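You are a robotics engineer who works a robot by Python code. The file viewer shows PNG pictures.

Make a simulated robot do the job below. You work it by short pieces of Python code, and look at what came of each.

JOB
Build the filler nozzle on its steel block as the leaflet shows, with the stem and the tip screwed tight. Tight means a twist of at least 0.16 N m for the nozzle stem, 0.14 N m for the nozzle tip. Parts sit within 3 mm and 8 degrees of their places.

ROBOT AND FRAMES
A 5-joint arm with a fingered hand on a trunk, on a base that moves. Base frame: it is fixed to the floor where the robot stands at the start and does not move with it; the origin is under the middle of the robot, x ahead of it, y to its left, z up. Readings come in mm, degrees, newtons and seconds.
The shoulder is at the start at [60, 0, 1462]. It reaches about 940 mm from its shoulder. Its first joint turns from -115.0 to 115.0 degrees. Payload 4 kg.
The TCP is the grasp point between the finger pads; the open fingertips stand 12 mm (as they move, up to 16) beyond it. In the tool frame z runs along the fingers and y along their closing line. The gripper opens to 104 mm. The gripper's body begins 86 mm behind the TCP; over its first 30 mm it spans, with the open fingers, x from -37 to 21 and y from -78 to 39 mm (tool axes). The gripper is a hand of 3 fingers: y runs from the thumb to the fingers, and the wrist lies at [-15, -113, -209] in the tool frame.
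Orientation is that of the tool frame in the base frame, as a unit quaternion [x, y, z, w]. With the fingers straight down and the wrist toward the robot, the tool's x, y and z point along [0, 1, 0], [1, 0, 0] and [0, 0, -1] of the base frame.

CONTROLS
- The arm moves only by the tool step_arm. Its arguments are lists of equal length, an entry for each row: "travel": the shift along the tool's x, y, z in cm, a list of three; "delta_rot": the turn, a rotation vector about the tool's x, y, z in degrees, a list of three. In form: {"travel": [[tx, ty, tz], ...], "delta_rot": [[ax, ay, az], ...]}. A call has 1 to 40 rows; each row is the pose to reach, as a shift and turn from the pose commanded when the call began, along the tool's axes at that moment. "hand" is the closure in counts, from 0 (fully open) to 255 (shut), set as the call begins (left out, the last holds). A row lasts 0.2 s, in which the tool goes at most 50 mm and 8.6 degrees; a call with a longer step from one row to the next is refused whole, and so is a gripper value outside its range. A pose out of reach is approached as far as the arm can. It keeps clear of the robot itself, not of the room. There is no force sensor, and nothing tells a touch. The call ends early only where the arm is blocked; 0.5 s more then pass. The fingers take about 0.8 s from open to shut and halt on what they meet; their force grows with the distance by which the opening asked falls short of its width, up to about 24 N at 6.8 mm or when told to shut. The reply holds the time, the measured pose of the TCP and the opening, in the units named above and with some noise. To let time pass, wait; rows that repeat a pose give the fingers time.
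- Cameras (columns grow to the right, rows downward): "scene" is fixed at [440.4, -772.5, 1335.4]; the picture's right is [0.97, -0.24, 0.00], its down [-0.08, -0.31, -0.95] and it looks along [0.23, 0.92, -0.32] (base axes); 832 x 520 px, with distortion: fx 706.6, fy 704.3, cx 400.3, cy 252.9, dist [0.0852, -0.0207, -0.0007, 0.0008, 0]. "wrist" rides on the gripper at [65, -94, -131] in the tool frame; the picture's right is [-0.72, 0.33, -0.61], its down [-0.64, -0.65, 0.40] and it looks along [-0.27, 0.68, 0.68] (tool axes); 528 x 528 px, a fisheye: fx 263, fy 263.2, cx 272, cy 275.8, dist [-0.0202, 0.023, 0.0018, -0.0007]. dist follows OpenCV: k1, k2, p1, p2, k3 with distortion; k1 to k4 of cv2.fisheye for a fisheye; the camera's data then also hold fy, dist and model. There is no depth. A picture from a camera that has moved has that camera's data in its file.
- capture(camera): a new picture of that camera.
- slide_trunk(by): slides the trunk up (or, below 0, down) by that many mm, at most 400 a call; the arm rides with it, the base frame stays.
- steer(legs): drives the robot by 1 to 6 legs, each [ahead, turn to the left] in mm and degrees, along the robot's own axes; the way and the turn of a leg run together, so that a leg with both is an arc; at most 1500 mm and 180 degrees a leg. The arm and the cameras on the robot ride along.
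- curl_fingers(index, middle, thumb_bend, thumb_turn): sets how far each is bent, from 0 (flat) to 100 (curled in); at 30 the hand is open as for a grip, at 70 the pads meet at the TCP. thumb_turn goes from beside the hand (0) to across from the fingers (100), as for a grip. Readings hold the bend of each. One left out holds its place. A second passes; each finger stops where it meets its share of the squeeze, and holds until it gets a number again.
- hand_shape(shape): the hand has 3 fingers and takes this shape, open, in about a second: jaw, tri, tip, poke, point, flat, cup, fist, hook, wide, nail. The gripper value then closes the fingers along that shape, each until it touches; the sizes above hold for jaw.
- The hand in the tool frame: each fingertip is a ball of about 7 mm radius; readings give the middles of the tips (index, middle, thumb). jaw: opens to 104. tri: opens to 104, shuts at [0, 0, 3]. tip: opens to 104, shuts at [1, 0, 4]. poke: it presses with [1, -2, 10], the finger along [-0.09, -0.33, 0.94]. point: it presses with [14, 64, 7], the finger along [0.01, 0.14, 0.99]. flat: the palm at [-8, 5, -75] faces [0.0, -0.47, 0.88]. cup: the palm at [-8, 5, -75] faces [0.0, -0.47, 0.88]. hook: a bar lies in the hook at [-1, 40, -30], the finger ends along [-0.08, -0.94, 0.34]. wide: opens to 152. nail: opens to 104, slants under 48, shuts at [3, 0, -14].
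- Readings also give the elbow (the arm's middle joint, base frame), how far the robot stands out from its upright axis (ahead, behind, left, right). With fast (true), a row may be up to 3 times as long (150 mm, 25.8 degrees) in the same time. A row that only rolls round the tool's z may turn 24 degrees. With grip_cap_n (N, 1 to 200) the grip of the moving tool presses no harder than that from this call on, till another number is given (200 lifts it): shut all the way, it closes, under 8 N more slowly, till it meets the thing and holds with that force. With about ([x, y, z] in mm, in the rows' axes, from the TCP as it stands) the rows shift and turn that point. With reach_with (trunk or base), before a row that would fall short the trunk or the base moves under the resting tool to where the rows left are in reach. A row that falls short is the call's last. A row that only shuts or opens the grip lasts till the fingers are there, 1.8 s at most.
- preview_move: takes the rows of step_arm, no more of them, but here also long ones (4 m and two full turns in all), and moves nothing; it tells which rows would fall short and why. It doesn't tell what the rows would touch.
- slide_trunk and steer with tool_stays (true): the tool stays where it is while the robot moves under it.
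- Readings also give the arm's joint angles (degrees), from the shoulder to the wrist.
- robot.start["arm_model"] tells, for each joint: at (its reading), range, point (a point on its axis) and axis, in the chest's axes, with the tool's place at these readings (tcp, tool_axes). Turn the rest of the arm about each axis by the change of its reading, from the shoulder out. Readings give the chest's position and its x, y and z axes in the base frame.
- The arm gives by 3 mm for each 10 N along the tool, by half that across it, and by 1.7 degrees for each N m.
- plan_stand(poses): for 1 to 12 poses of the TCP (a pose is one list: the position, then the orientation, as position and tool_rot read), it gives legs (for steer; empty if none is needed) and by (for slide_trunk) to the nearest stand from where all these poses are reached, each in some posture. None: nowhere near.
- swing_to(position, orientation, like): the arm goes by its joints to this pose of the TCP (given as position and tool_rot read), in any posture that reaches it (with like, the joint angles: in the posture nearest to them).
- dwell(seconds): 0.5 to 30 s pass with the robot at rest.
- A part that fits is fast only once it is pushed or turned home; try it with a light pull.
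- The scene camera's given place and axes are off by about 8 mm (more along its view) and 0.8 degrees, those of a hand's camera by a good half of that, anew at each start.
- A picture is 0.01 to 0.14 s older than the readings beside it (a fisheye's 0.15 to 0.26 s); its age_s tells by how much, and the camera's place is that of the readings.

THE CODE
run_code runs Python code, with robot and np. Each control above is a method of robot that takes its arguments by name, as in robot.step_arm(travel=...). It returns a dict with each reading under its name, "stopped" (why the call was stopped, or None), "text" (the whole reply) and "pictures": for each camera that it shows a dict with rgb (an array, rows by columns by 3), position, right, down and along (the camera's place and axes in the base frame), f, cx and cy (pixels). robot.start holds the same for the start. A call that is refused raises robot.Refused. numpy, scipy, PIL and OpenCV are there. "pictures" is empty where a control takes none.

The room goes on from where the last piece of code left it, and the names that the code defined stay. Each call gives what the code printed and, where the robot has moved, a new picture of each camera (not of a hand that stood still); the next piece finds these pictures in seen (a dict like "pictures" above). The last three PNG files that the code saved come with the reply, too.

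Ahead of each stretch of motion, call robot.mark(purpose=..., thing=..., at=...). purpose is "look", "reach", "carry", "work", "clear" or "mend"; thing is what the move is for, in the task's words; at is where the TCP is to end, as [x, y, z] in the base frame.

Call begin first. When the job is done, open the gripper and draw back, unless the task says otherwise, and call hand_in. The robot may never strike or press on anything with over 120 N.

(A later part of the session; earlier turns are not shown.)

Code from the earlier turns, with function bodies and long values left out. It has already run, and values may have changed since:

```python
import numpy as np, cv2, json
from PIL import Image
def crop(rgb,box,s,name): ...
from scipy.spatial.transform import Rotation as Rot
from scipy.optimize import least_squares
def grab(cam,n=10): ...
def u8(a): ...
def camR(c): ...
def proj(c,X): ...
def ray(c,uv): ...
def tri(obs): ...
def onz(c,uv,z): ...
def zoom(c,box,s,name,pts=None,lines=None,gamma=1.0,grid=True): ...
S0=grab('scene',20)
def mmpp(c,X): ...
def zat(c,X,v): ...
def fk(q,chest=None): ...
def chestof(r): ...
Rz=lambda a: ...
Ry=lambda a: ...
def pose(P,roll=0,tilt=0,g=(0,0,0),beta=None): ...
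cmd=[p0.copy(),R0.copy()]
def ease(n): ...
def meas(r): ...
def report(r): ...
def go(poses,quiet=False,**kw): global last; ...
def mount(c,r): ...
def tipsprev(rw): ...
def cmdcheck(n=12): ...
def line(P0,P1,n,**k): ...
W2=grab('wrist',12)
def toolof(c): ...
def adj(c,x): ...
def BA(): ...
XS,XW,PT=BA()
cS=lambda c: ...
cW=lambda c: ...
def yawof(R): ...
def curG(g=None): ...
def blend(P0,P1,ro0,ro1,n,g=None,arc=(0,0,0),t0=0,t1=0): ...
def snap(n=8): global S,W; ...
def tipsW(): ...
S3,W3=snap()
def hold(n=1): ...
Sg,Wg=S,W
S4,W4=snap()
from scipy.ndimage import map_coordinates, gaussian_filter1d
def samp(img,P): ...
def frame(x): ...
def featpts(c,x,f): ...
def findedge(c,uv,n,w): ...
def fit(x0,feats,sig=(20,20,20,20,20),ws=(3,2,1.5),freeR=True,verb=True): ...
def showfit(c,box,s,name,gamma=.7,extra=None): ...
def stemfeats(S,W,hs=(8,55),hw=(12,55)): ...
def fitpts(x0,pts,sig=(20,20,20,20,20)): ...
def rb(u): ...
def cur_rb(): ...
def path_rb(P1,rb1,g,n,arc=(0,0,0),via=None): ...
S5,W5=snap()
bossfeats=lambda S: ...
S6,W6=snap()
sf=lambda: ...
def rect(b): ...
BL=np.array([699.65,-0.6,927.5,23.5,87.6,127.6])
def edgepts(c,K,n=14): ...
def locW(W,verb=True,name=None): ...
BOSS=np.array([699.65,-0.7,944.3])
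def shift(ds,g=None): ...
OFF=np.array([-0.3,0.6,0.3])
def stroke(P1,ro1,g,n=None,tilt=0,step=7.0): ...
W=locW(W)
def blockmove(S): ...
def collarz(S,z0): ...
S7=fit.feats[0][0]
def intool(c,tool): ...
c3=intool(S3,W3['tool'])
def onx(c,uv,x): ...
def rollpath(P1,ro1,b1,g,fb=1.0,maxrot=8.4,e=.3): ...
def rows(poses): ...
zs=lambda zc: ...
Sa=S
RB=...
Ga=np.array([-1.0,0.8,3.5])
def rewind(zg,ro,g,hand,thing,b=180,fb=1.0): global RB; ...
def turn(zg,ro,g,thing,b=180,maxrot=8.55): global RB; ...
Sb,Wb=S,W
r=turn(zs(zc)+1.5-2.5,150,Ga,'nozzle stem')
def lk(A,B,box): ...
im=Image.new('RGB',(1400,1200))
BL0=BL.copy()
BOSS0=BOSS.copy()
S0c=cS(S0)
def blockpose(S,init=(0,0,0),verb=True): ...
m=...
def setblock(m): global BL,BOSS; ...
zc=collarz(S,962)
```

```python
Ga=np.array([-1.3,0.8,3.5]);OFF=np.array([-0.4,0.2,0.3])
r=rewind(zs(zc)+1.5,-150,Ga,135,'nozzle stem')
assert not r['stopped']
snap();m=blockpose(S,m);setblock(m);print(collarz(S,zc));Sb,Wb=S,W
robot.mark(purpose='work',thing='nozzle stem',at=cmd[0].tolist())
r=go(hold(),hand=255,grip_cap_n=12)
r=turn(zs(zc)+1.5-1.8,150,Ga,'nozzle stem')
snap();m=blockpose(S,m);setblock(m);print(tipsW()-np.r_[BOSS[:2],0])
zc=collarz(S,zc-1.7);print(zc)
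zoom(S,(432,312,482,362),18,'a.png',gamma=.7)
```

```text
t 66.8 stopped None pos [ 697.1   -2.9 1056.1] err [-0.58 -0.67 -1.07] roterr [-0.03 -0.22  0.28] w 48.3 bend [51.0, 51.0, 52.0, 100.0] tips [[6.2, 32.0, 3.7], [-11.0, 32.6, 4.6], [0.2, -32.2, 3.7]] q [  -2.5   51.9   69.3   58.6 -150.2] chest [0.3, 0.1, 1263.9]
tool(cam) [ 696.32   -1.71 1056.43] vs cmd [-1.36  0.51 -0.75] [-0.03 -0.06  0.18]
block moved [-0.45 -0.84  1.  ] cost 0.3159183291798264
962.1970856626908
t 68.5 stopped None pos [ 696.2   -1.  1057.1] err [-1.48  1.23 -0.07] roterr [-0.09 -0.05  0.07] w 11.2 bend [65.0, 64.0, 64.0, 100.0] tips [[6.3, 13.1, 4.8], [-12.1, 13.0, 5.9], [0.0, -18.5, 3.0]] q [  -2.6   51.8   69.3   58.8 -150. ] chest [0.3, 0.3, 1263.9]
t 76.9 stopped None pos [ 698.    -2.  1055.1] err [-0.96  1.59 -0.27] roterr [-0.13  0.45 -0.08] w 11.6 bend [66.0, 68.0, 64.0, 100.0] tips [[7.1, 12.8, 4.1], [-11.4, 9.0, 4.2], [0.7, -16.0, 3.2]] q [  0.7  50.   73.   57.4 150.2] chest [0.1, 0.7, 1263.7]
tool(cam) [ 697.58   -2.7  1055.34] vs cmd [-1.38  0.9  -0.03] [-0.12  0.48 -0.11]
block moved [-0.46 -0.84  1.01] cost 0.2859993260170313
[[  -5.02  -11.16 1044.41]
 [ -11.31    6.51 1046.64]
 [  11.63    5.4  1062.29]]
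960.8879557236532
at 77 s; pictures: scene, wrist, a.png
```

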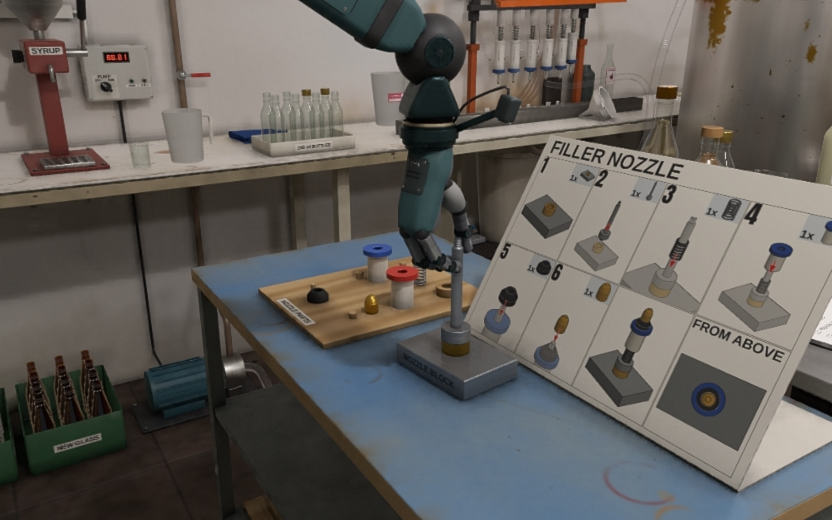

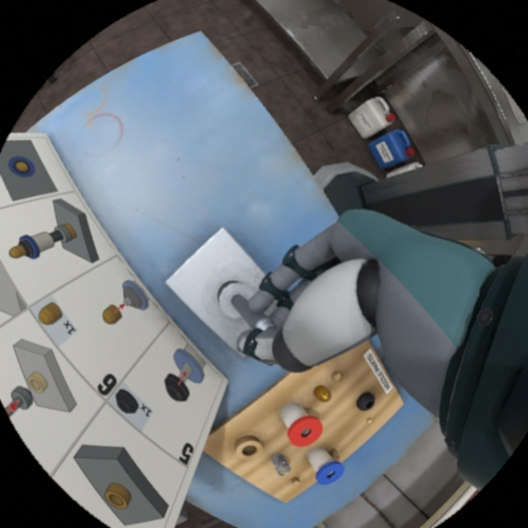

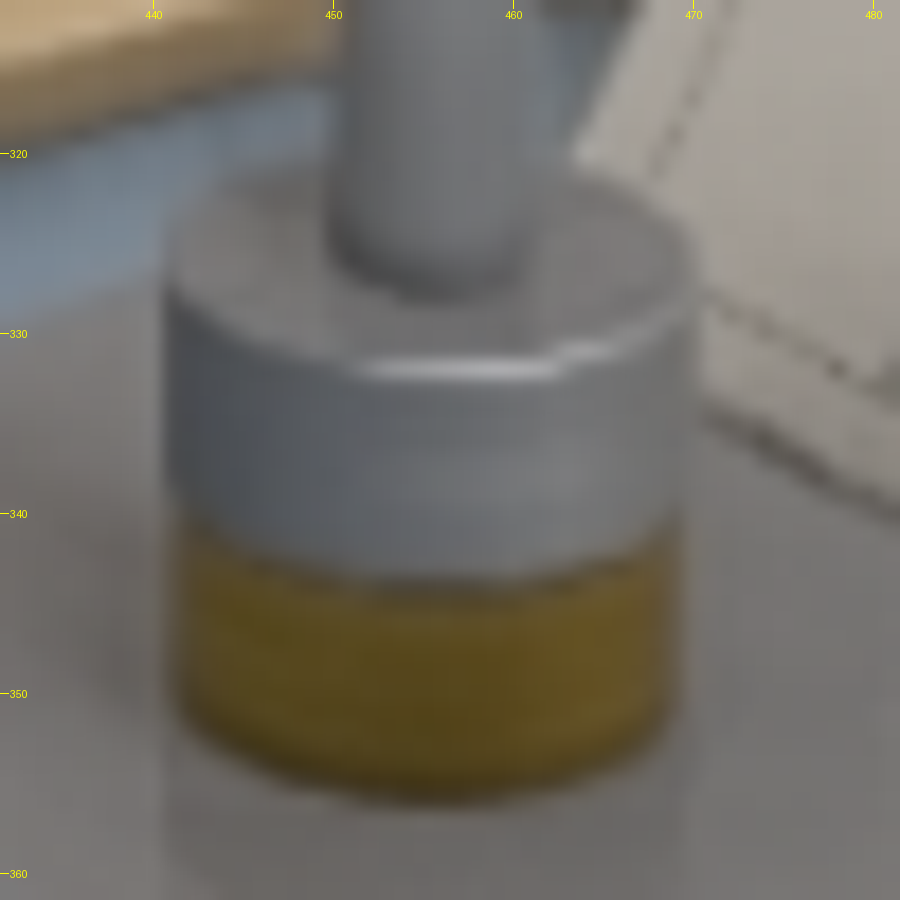

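```python
LF0=np.array([743,106,904.]);LFn=np.cross(np.array([884,154,1165.])-LF0,onz(S0c,(738,491),898)-LF0);LFn/=np.linalg.norm(LFn)
T1=PT['T1'];e1=(PT['T2']-T1);TW=np.linalg.norm(e1);e1/=TW;e2=np.array([e1[1],-e1[0],0])
def depthpt(c,uv):
    d=ray(c,uv);o=c['position'];best=None
    t=((LF0-o)@LFn)/(d@LFn)
    if t>0:
        X=o+t*d;s=(X-LF0)@np.array([.335,-.942,0])
        if 898<X[2]<1165 and 0<s<420: return X
    if d[2]<0:
        X=o+d*(903-o[2])/d[2]
        if 0<(X-T1)@e1<TW and 0<(X-T1)@e2<1000: return X
        X=o+d*(0-o[2])/d[2]
        if np.linalg.norm(X-o)<3000: return X
    return o+d*2500
handmask=np.zeros((528,528),np.uint8);cv2.circle(handmask,(264,270),250,255,-1)
cv2.fillPoly(handmask,[np.array([(215,375),(230,270),(330,195),(420,200),(528,240),(528,528),(440,500),(420,420),(380,380),(300,405)])],0)
def relpose(A,B):
    g=lambda c:cv2.cvtColor(u8(c['rgb']),cv2.COLOR_RGB2GRAY)
    def nrm(a):
        a=np.log(a.astype(np.float32)+10);return u8(128+200*(cv2.GaussianBlur(a,(0,0),.7)-cv2.GaussianBlur(a,(0,0),5)))
    a,b=nrm(g(A)),nrm(g(B));p=cv2.goodFeaturesToTrack(a,500,.02,6,mask=handmask)
    q,st,_=cv2.calcOpticalFlowPyrLK(a,b,p,None,winSize=(15,15),maxLevel=2);p=p[st[:,0]==1,0];q=q[st[:,0]==1,0]
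    X=np.array([depthpt(A,u) for u in p])
    s=least_squares(lambda x:(proj(adj(A,x),X)-q).ravel()/.1,np.zeros(6),loss='cauchy')
    C=adj(A,s.x);dR=camR(C).T@camR(A);rv=np.degrees(Rot.from_matrix(dR).as_rotvec())
    tcp=A['tool'][0];dt=C['position']+dR@(tcp-A['position'])-tcp
    print('relpose: n',len(p),'med',np.median(np.abs(s.fun))*.1,'rot deg',np.round(rv,3).tolist(),'tcp shift',dt)
    return rv,dt
def collarphase(W,zc):
    """phase of the collar's 12-gon (deg, mod 30) from its rim in the wrist picture"""
    a=np.radians(np.arange(0,360,2.));c=np.r_[BOSS[:2],zc];d=np.c_[np.cos(a),np.sin(a),0*a]
    rr=np.arange(15,23,.1);uv=proj(W,(c+rr[None,:,None]*d[:,None]).reshape(-1,3)).reshape(len(a),len(rr),2)
    I=samp(W['rgb'],uv).mean(2);return a,rr,I
Wl=W;Sl=S
robot.mark(purpose='clear',thing='nozzle stem',at=cmd[0].tolist())
r=go(hold(),hand=135)
snap();relpose(Wl,W);m=blockpose(S,m);setblock(m);zc=collarz(S,zc);print(zc)
zoom(W,(200,260,290,350),12,'a.png',gamma=1.5)
```

```text
t 78.2 stopped None pos [ 697.6   -4.8 1055. ] err [-1.36 -1.21 -0.37] roterr [-0.02 -0.08  0.01] w 49.2 bend [51.0, 51.0, 53.0, 100.0] tips [[5.9, 31.0, 3.8], [-10.9, 31.5, 3.6], [0.5, -33.0, 3.5]] q [  0.7  49.7  73.7  56.5 150. ] chest [0.3, 0.1, 1263.2]
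tool(cam) [ 698.26   -4.72 1056.19] vs cmd [-0.7  -1.13  0.81] [-0.08 -0.11 -0.04]
relpose: n 171 med 0.14579871252917087 rot deg [0.013, -0.454, -1.725] tcp shift [-0.21 -1.71 -0.  ]
block moved [-0.45 -0.85  1.  ] cost 0.31610920561289235
960.885148940934
at 78 s; pictures: scene, wrist, a.png
```

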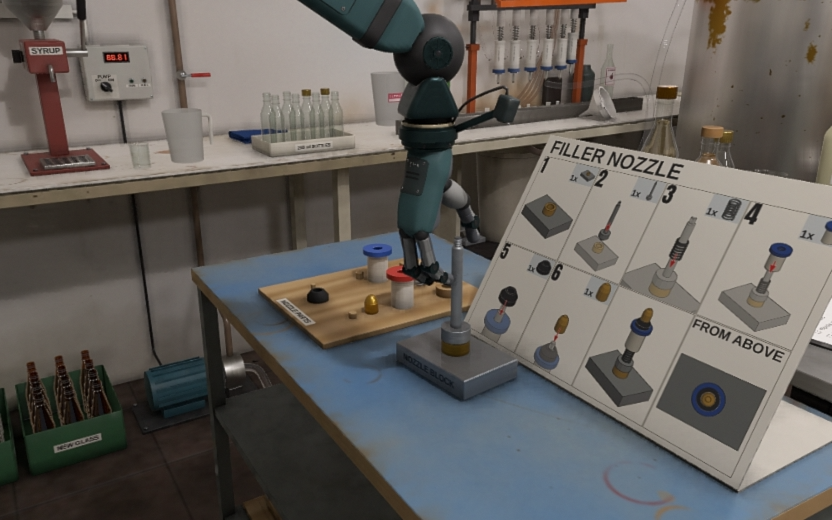

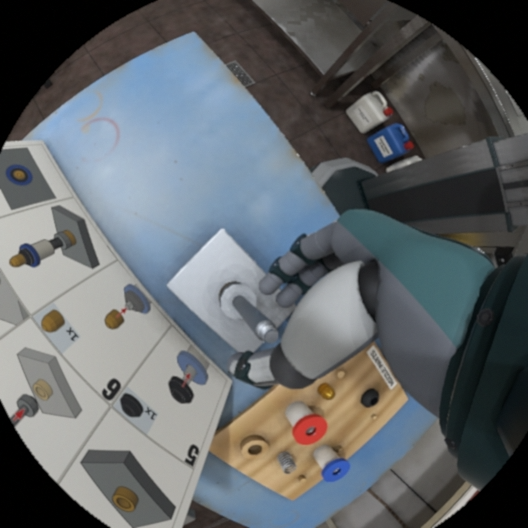

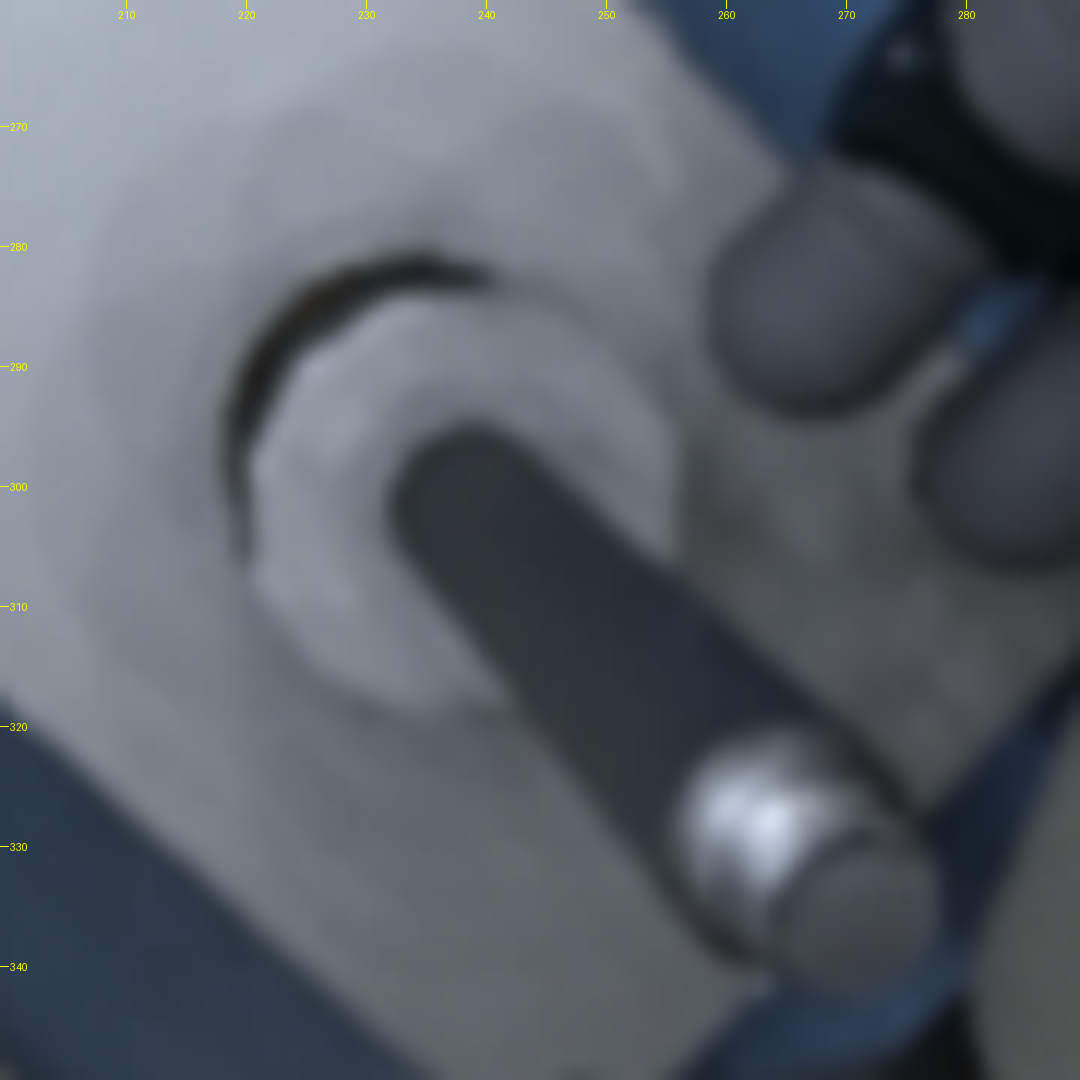

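```python
BD=np.array([PT['A'],PT['B'],PT['B']+PT['C']-PT['A'],PT['C']])
def rollcam(W,a):
    p,R=W['tool'];ax=R@np.array([0,.6018,.7986]);o=p+R@np.array([-15,44.2,0]);Q=Rot.from_rotvec(ax*np.radians(a)).as_matrix()
    d=dict(W);d['position']=o+Q@(W['position']-o)
    for k in('right','down','along'): d[k]=Q@W[k]
    return d
def rollscan(W,B=None,verb=True):
    B=BL if B is None else B;out=[];A=np.arange(-3,3.01,.05)
    for a in A:
        c=rollcam(W,a);sc=[]
        for K in(rect(B),BD):
            uv,n=edgepts(c,K,30);ok=handmask[np.clip(uv[:,1].astype(int),0,527),np.clip(uv[:,0].astype(int),0,527)]>0
            g=np.linalg.norm(samp(W['rgb'],uv+.5*n)-samp(W['rgb'],uv-.5*n),axis=1);sc.append((np.sqrt(g)*ok).sum())
        out.append(sc)
    out=np.array(out);b=A[out.sum(1).argmax()]
    if verb: print('roll play: block',A[out[:,0].argmax()].round(2),'board',A[out[:,1].argmax()].round(2),'both',b.round(2))
    return b
print('free after rewind');rollscan(Wb)
print('loaded');rollscan(Wl)
print('released');rollscan(W)
for w in(W3,Wg,W4,W5,W6): rollscan(w,BL0)
```

```text
free after rewind
roll play: block -0.5 board 1.5 both 0.7
loaded
roll play: block -1.4 board -1.8 both -1.7
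released
roll play: block -1.15 board -0.3 both -0.4
roll play: block -3.0 board 0.05 both 0.05
roll play: block -3.0 board -0.0 both -0.0
roll play: block -3.0 board -0.1 both -0.1
roll play: block 0.05 board 0.15 both 0.1
roll play: block 0.1 board -0.3 both -0.15
at 78 s; pictures: none, as the robot has not moved
```

```python
Wref,Sref=W,S
Ga=np.array([-1.0,0.8,3.5]);OFF=np.array([-0.7,0.0,0.3])
pth=rollpath(np.r_[BOSS[:2],zs(zc)+1.5]-OFF,20,180,Ga,maxrot=13)
robot.mark(purpose='reach',thing='nozzle stem',at=pth[-1][0].tolist())
r=go(pth,fast=True);RB=[20,180]
robot.mark(purpose='work',thing='nozzle stem',at=cmd[0].tolist())
r=go(hold(),hand=255,grip_cap_n=200)
r=turn(zs(zc)+1.5-2.0,150,Ga,'nozzle stem')
snap();m=blockpose(S,m);setblock(m);print(tipsW()-np.r_[BOSS[:2],0])
zc=collarz(S,zc);print(zc)
im=Image.new('RGB',(1440,1400));im.paste(zoom(Sref,(432,312,482,362),14,None,gamma=.7),(0,0));im.paste(zoom(S,(432,312,482,362),14,None,gamma=.7),(720,0))
im.paste(zoom(Wref,(210,272,266,328),12,None,gamma=1.5),(0,710));im.paste(zoom(W,(210,272,266,328),12,None,gamma=1.5),(720,710));im.save('a.png')
```

```text
t 81.3 stopped None pos [ 701.1   -2.7 1055.6] err [-0.54 -1.51 -0.26] roterr [0.14 0.12 0.12] w 49.4 bend [51.0, 52.0, 51.0, 100.0] tips [[5.9, 31.0, 3.8], [-11.0, 30.6, 3.8], [0.5, -33.0, 3.5]] q [ 2.5 64.5 45.3 70.3 19.9] chest [0.3, 0.1, 1263.2]
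t 83.2 stopped None pos [ 701.4   -3.  1055.8] err [-0.24 -1.81 -0.06] roterr [-0.01  0.07 -0.01] w 14.6 bend [63.0, 66.0, 62.0, 100.0] tips [[5.9, 16.3, 4.1], [-10.9, 12.1, 4.4], [0.3, -19.2, 2.9]] q [ 2.5 64.5 45.2 70.3 20. ] chest [0.3, -0.1, 1263.2]
t 87.2 stopped None pos [ 701.1   -2.3 1057.7] err [1.99 0.84 3.84] roterr [-0.08 -0.26 -0.24] w 9.5 bend [70.0, 71.0, 64.0, 100.0] tips [[10.2, 8.9, 1.6], [-12.0, 4.3, 1.6], [-3.9, -10.8, 1.5]] q [  0.6  49.8  73.2  56.7 150.2] chest [-1.3, 0.9, 1263.2]
tool(cam) [ 700.2    -1.52 1057.19] vs cmd [1.09 1.62 3.33] [-0.16 -0.13 -0.15]
block moved [-0.64 -0.54  1.18] cost 0.3219941914684847
[[   0.81  -12.2  1050.59]
 [  -6.81    8.99 1053.28]
 [   7.6     7.78 1062.49]]
960.4259362952675
at 87 s; pictures: scene, wrist, a.png
```

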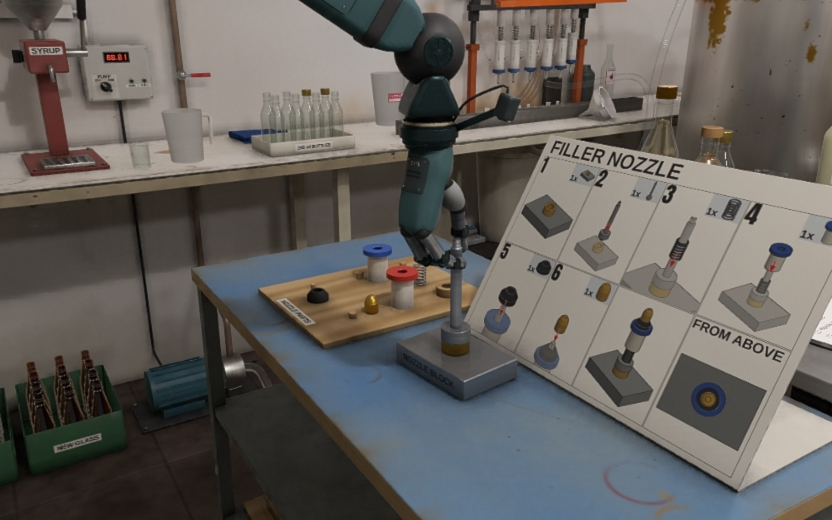

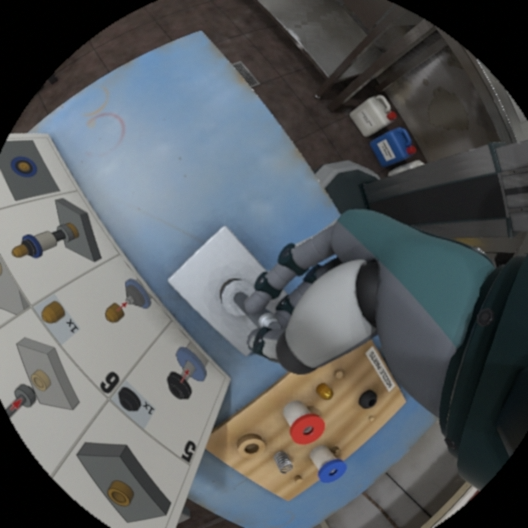

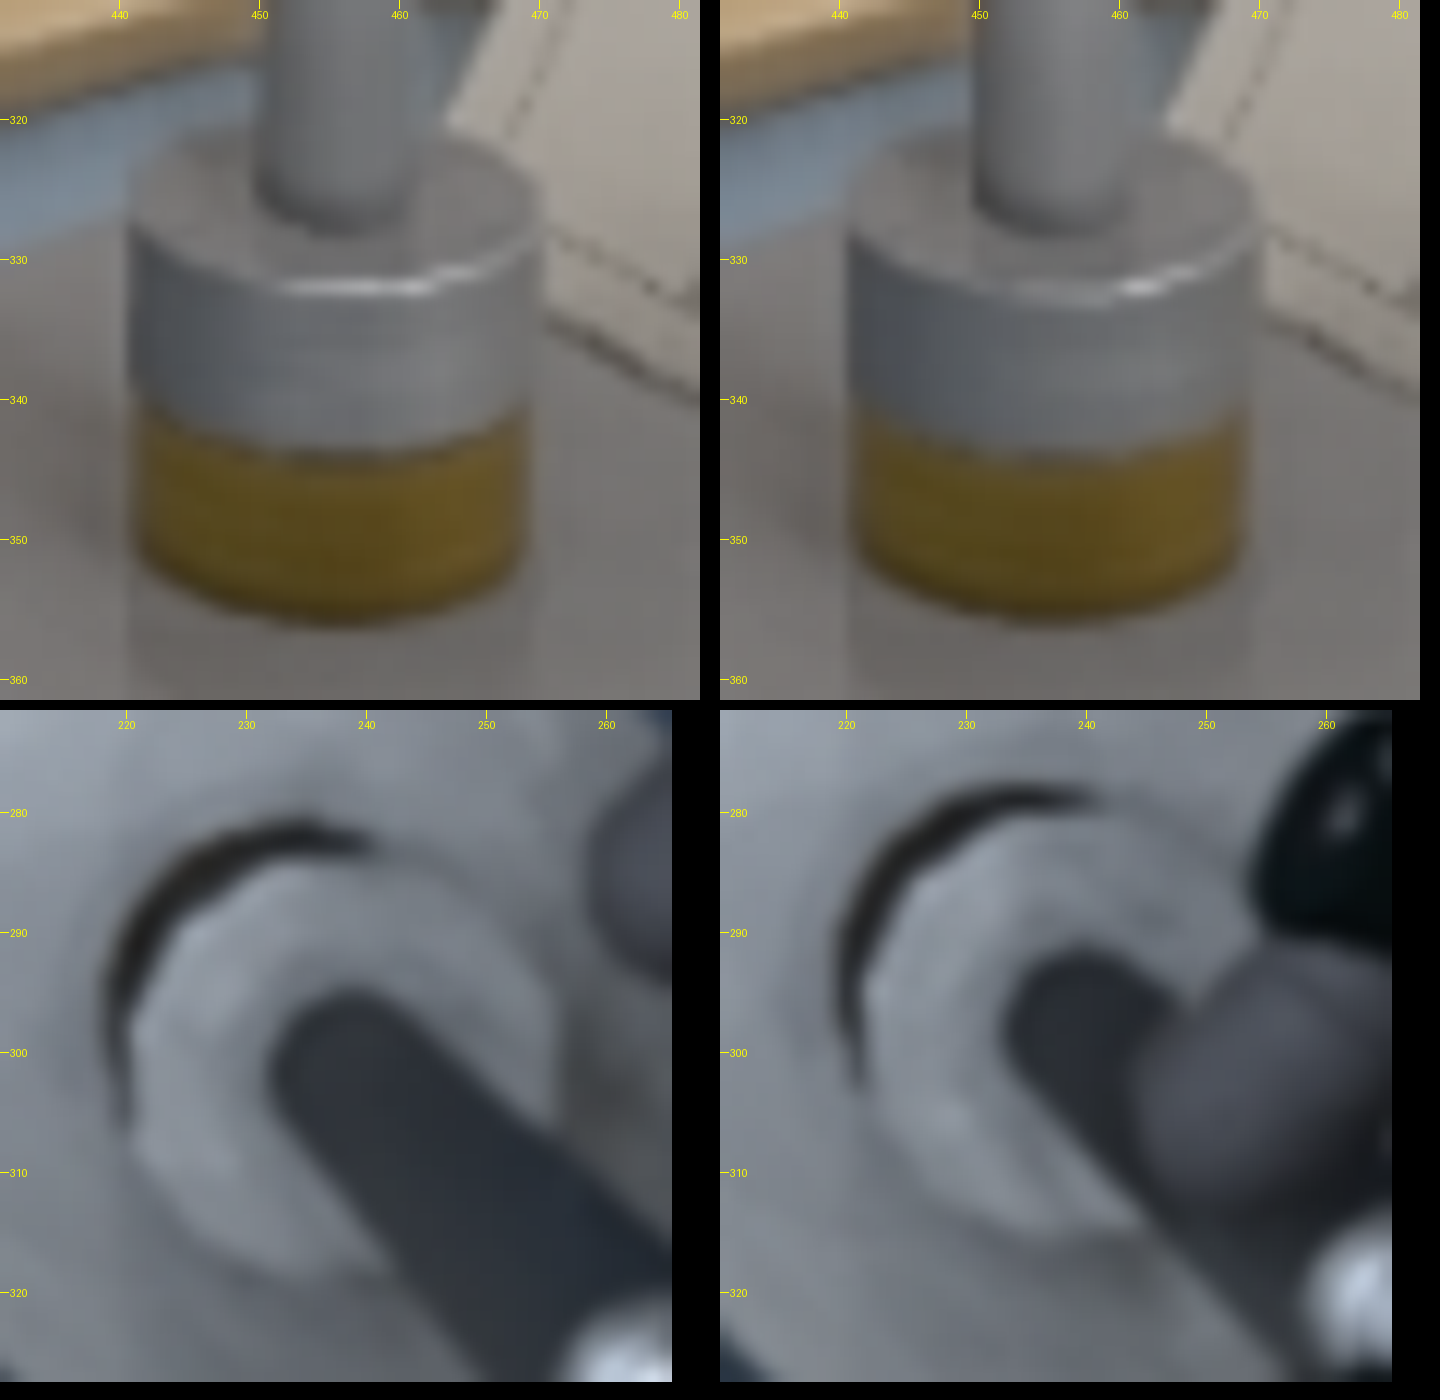

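```python
def phase(W,zc,play=0,B=None,arc=None,name=None):
    B=BOSS if B is None else B
    c=rollcam(W,play);d=c['position'][:2]-B[:2];a0=np.degrees(np.arctan2(d[1],d[0]))
    a=np.radians(a0+np.arange(*(arc or(-62,62)),1.5));o=np.r_[B[:2],zc];D=np.c_[np.cos(a),np.sin(a),0*a]
    rr=np.arange(14.5,22.5,.05);uv=proj(c,(o+rr[None,:,None]*D[:,None]).reshape(-1,3)).reshape(len(a),len(rr),2)
    I=samp(W['rgb'],uv).mean(2);g=-np.gradient(I,axis=1);g=np.maximum(g,0)**4;e=(g*rr).sum(1)/g.sum(1)
    t=a-a.mean();A=np.c_[np.ones_like(a),t,t*t,t**3,np.cos(12*a),np.sin(12*a)];k=np.linalg.lstsq(A,e,rcond=None)[0]
    ph=np.degrees(np.arctan2(k[5],k[4]))/12%30
    print('phase',round(ph,1),'amp',round(np.hypot(k[4],k[5]),2),'r',round(k[0],1),'rms',round(np.std(e-A@k),2));return ph
phase(Wb,962.2,.7);phase(Wl,960.9,-1.7);phase(Wref,960.9,-.4);phase(W,960.4,-1.7)
print(lk(Sref,S,(446,322,466,336)),lk(Sref,S,(438,347,473,360)),lk(Sb,Sref,(446,320,466,335)))
# hand outline seen from the thumb side (first grip) and room for the shaft on its +x side
Wt=intool(W2 if False else cW(W2),toolof(W2))
L=[]
for ph in(25,30,35): L.append(proj(c3,[np.array([-2.5,0,3.5])+s*np.array([np.sin(np.radians(ph)),0,-np.cos(np.radians(ph))]) for s in(0,125)]))
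g=[proj(c3,[[x,y,z] for z in(-40,-130)]) for x,y in((21,0),(-28,0))]+[proj(c3,[[x,0,z] for x in(-30,30)]) for z in(-60,-80,-100)]
zoom(S3,(340,110,470,245),9,'a.png',gamma=.7,lines=L+g)
```

```text
phase 21.3 amp 0.29 r 19.6 rms 0.17
phase 1.2 amp 0.16 r 18.1 rms 0.11
phase 27.4 amp 0.13 r 19.4 rms 0.19
phase 1.6 amp 0.18 r 18.3 rms 0.08
[-0.13  0.26] [-0.18 -0.22] [-0.31  1.23]
at 87 s; pictures: a.png
```

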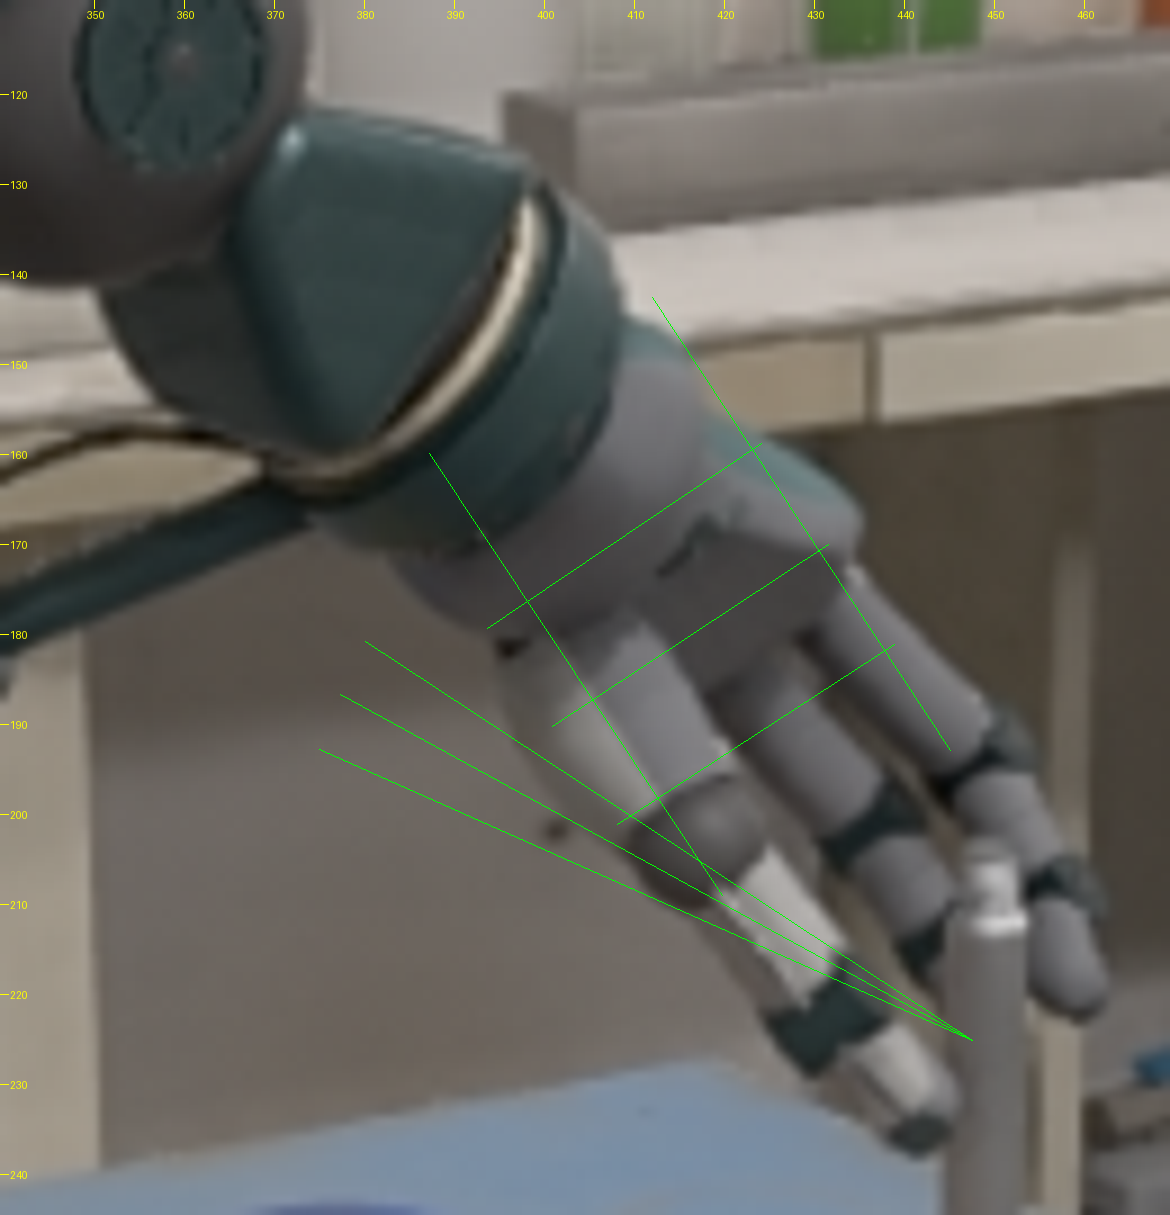

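```python
Sref2,Wref2=S,W;zc=959.8
Ga=np.array([-1.5,0.8,3.5]);OFF=np.array([-0.8,-0.3,0.3])
r=rewind(zs(zc)+1.5,-15,Ga,135,'nozzle stem')
snap();m=blockpose(S,m);setblock(m);Sb2,Wb2=S,W
print(lk(Sref2,S,(446,322,466,336)),lk(Sref2,S,(438,347,473,360)))
robot.mark(purpose='work',thing='nozzle stem',at=cmd[0].tolist())
r=go(hold(),hand=255,grip_cap_n=14)
r=turn(zs(zc)+1.5-1,150,Ga,'nozzle stem')
snap();m=blockpose(S,m);setblock(m);print(tipsW()-np.r_[BOSS[:2],0])
print(lk(Sb2,S,(446,322,466,336)),lk(Sb2,S,(438,347,473,360)))
phase(Wb2,zc,.7);phase(W,zc,-1.7)
im=Image.new('RGB',(1440,1400));im.paste(zoom(Sb2,(432,312,482,362),14,None,gamma=.7),(0,0));im.paste(zoom(S,(432,312,482,362),14,None,gamma=.7),(720,0))
im.paste(zoom(Wref2,(210,272,266,328),12,None,gamma=1.5),(0,710));im.paste(zoom(W,(210,272,266,328),12,None,gamma=1.5),(720,710));im.save('a.png')
```

```text
t 92.0 stopped None pos [ 699.8    0.4 1053.5] err [-1.05 -0.48 -1.28] roterr [ 0.05 -0.    0.11] w 49.8 bend [51.0, 51.0, 51.0, 100.0] tips [[5.9, 32.1, 4.0], [-11.4, 32.1, 4.3], [0.1, -31.7, 2.8]] q [  0.4  67.6  39.4  73.  -15.3] chest [-0.2, 1.1, 1263.4]
tool(cam) [ 700.38   -0.23 1055.07] vs cmd [-0.47 -1.11  0.3 ] [ 0.07 -0.13  0.25]
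block moved [-0.4  -0.92  0.92] cost 0.2709417394100066
[0.51 0.2 ] [0.2  0.23]
t 94.3 stopped None pos [ 700.2    0.6 1053.6] err [-0.65 -0.28 -1.18] roterr [ 0.03 -0.44  0.13] w 14.4 bend [65.0, 65.0, 63.0, 100.0] tips [[6.5, 13.1, 3.7], [-11.3, 13.0, 3.9], [0.4, -15.1, 3.0]] q [  0.4  67.2  40.1  72.3 -15.1] chest [-0.3, 1.0, 1263.4]
t 99.3 stopped None pos [ 699.4   -6.5 1054.8] err [-0.1  -3.16  1.02] roterr [ 0.11  0.51 -0.35] w 14.5 bend [71.0, 63.0, 64.0, 100.0] tips [[5.0, 4.4, 2.5], [-11.5, 15.0, 4.3], [1.5, -15.3, 3.3]] q [  0.9  50.2  72.7  57.5 150.2] chest [0.7, -1.4, 1263.7]
tool(cam) [ 698.61   -7.23 1054.77] vs cmd [-0.89 -3.88  0.99] [-0.01  0.52 -0.46]
block moved [-0.41 -0.9   0.95] cost 0.28656534858139077
[[  -0.03  -10.98 1050.12]
 [ -14.52   -0.08 1042.43]
 [  12.59   -0.09 1061.22]]
[0.19 0.32] [-0.02 -0.06]
phase 0.5 amp 0.24 r 18.6 rms 0.09
phase 7.3 amp 0.15 r 17.1 rms 0.16
at 99 s; pictures: scene, wrist, a.png
```

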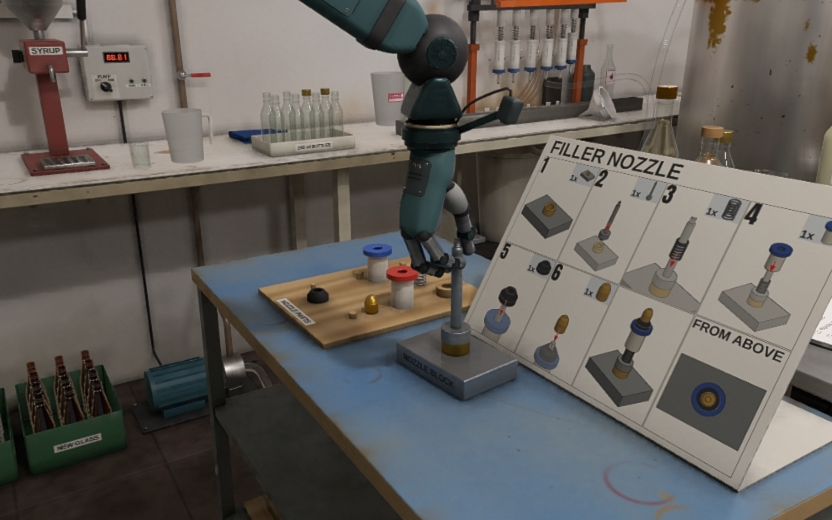

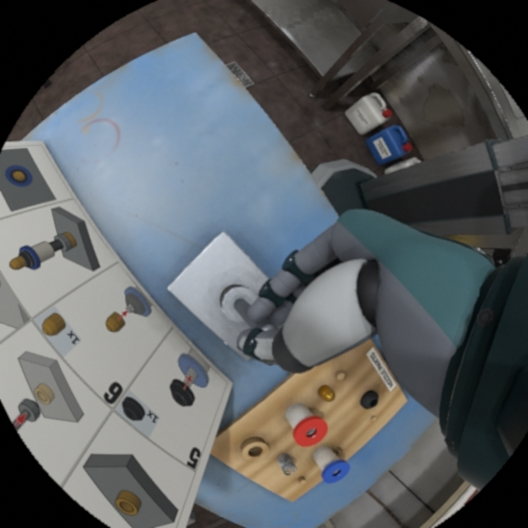

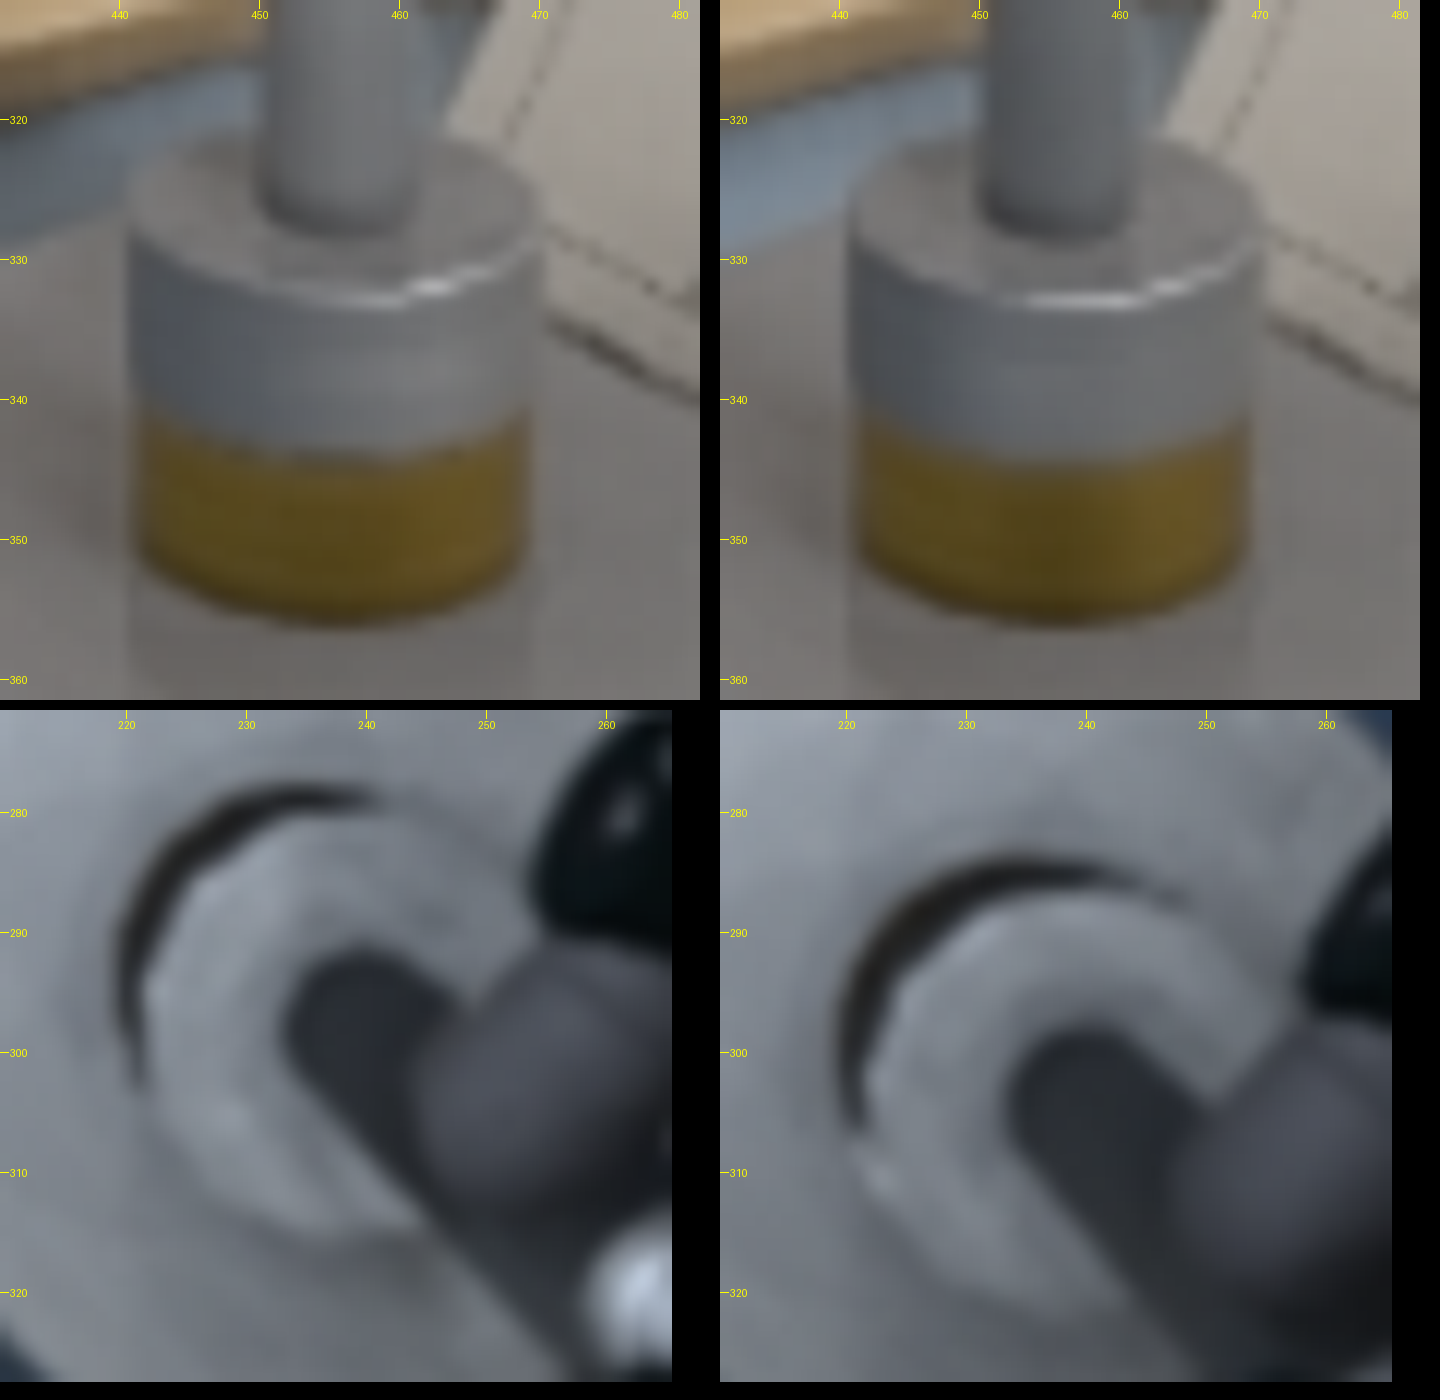

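```python
Wl2=W
robot.mark(purpose='clear',thing='nozzle stem',at=cmd[0].tolist())
r=go(hold(),hand=105)
snap(16);m=blockpose(S,m);setblock(m);Sc,Wc=S,W
phase(W,959.4,-.4)
def lk0(A,B,box,d0):
    Bs=dict(B);Bs['rgb']=np.roll(B['rgb'],-d0,0);return lk(A,Bs,box)+[0,d0]
for n,A,B,d0 in(('3',Sb,Sref,1),('4',Sref,Sb2,0),('5',Sb2,S,0)):
    print(n,[lk0(A,B,b,d0)[1].round(2) for b in((448,320,464,330),(441,318,450,330),(461,318,471,330),(449,329,468,336),(451,232,464,241),(450,241,465,251))])
im=Image.new('RGB',(1440,1100))
for i,s in enumerate((Sb,Sref,Sb2,S)):
    im.paste(zoom(s,(446,228,470,256),15,None,gamma=.7),(360*i,0));im.paste(zoom(s,(438,314,474,360),10,None,gamma=.7),(360*i,450))
im.save('a.png')
```

```text
t 100.7 stopped None pos [ 698.4   -2.9 1052.9] err [-1.1   0.44 -0.88] roterr [-0.02  0.21 -0.  ] w 59.9 bend [47.0, 47.0, 48.0, 100.0] tips [[6.8, 38.4, 3.9], [-11.7, 37.4, 4.2], [-0.2, -39.2, 3.2]] q [  0.7  50.   73.3  56.9 150.1] chest [-0.2, -1.4, 1263.2]
tool(cam) [ 697.92   -3.05 1053.99] vs cmd [-1.58  0.29  0.21] [-0.18  0.31  0.02]
block moved [-0.42 -0.9   0.95] cost 0.29981189537374087
phase 5.4 amp 0.12 r 18.2 rms 0.12
3 [np.float64(1.19), np.float64(0.85), np.float64(1.19), np.float64(1.31), np.float64(0.64), np.float64(1.41)]
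4 [np.float64(0.4), np.float64(0.46), np.float64(0.29), np.float64(0.44), np.float64(0.17), np.float64(0.4)]
5 [np.float64(0.38), np.float64(0.03), np.float64(0.26), np.float64(0.36), np.float64(0.5), np.float64(0.4)]
at 101 s; pictures: scene, wrist, a.png
```

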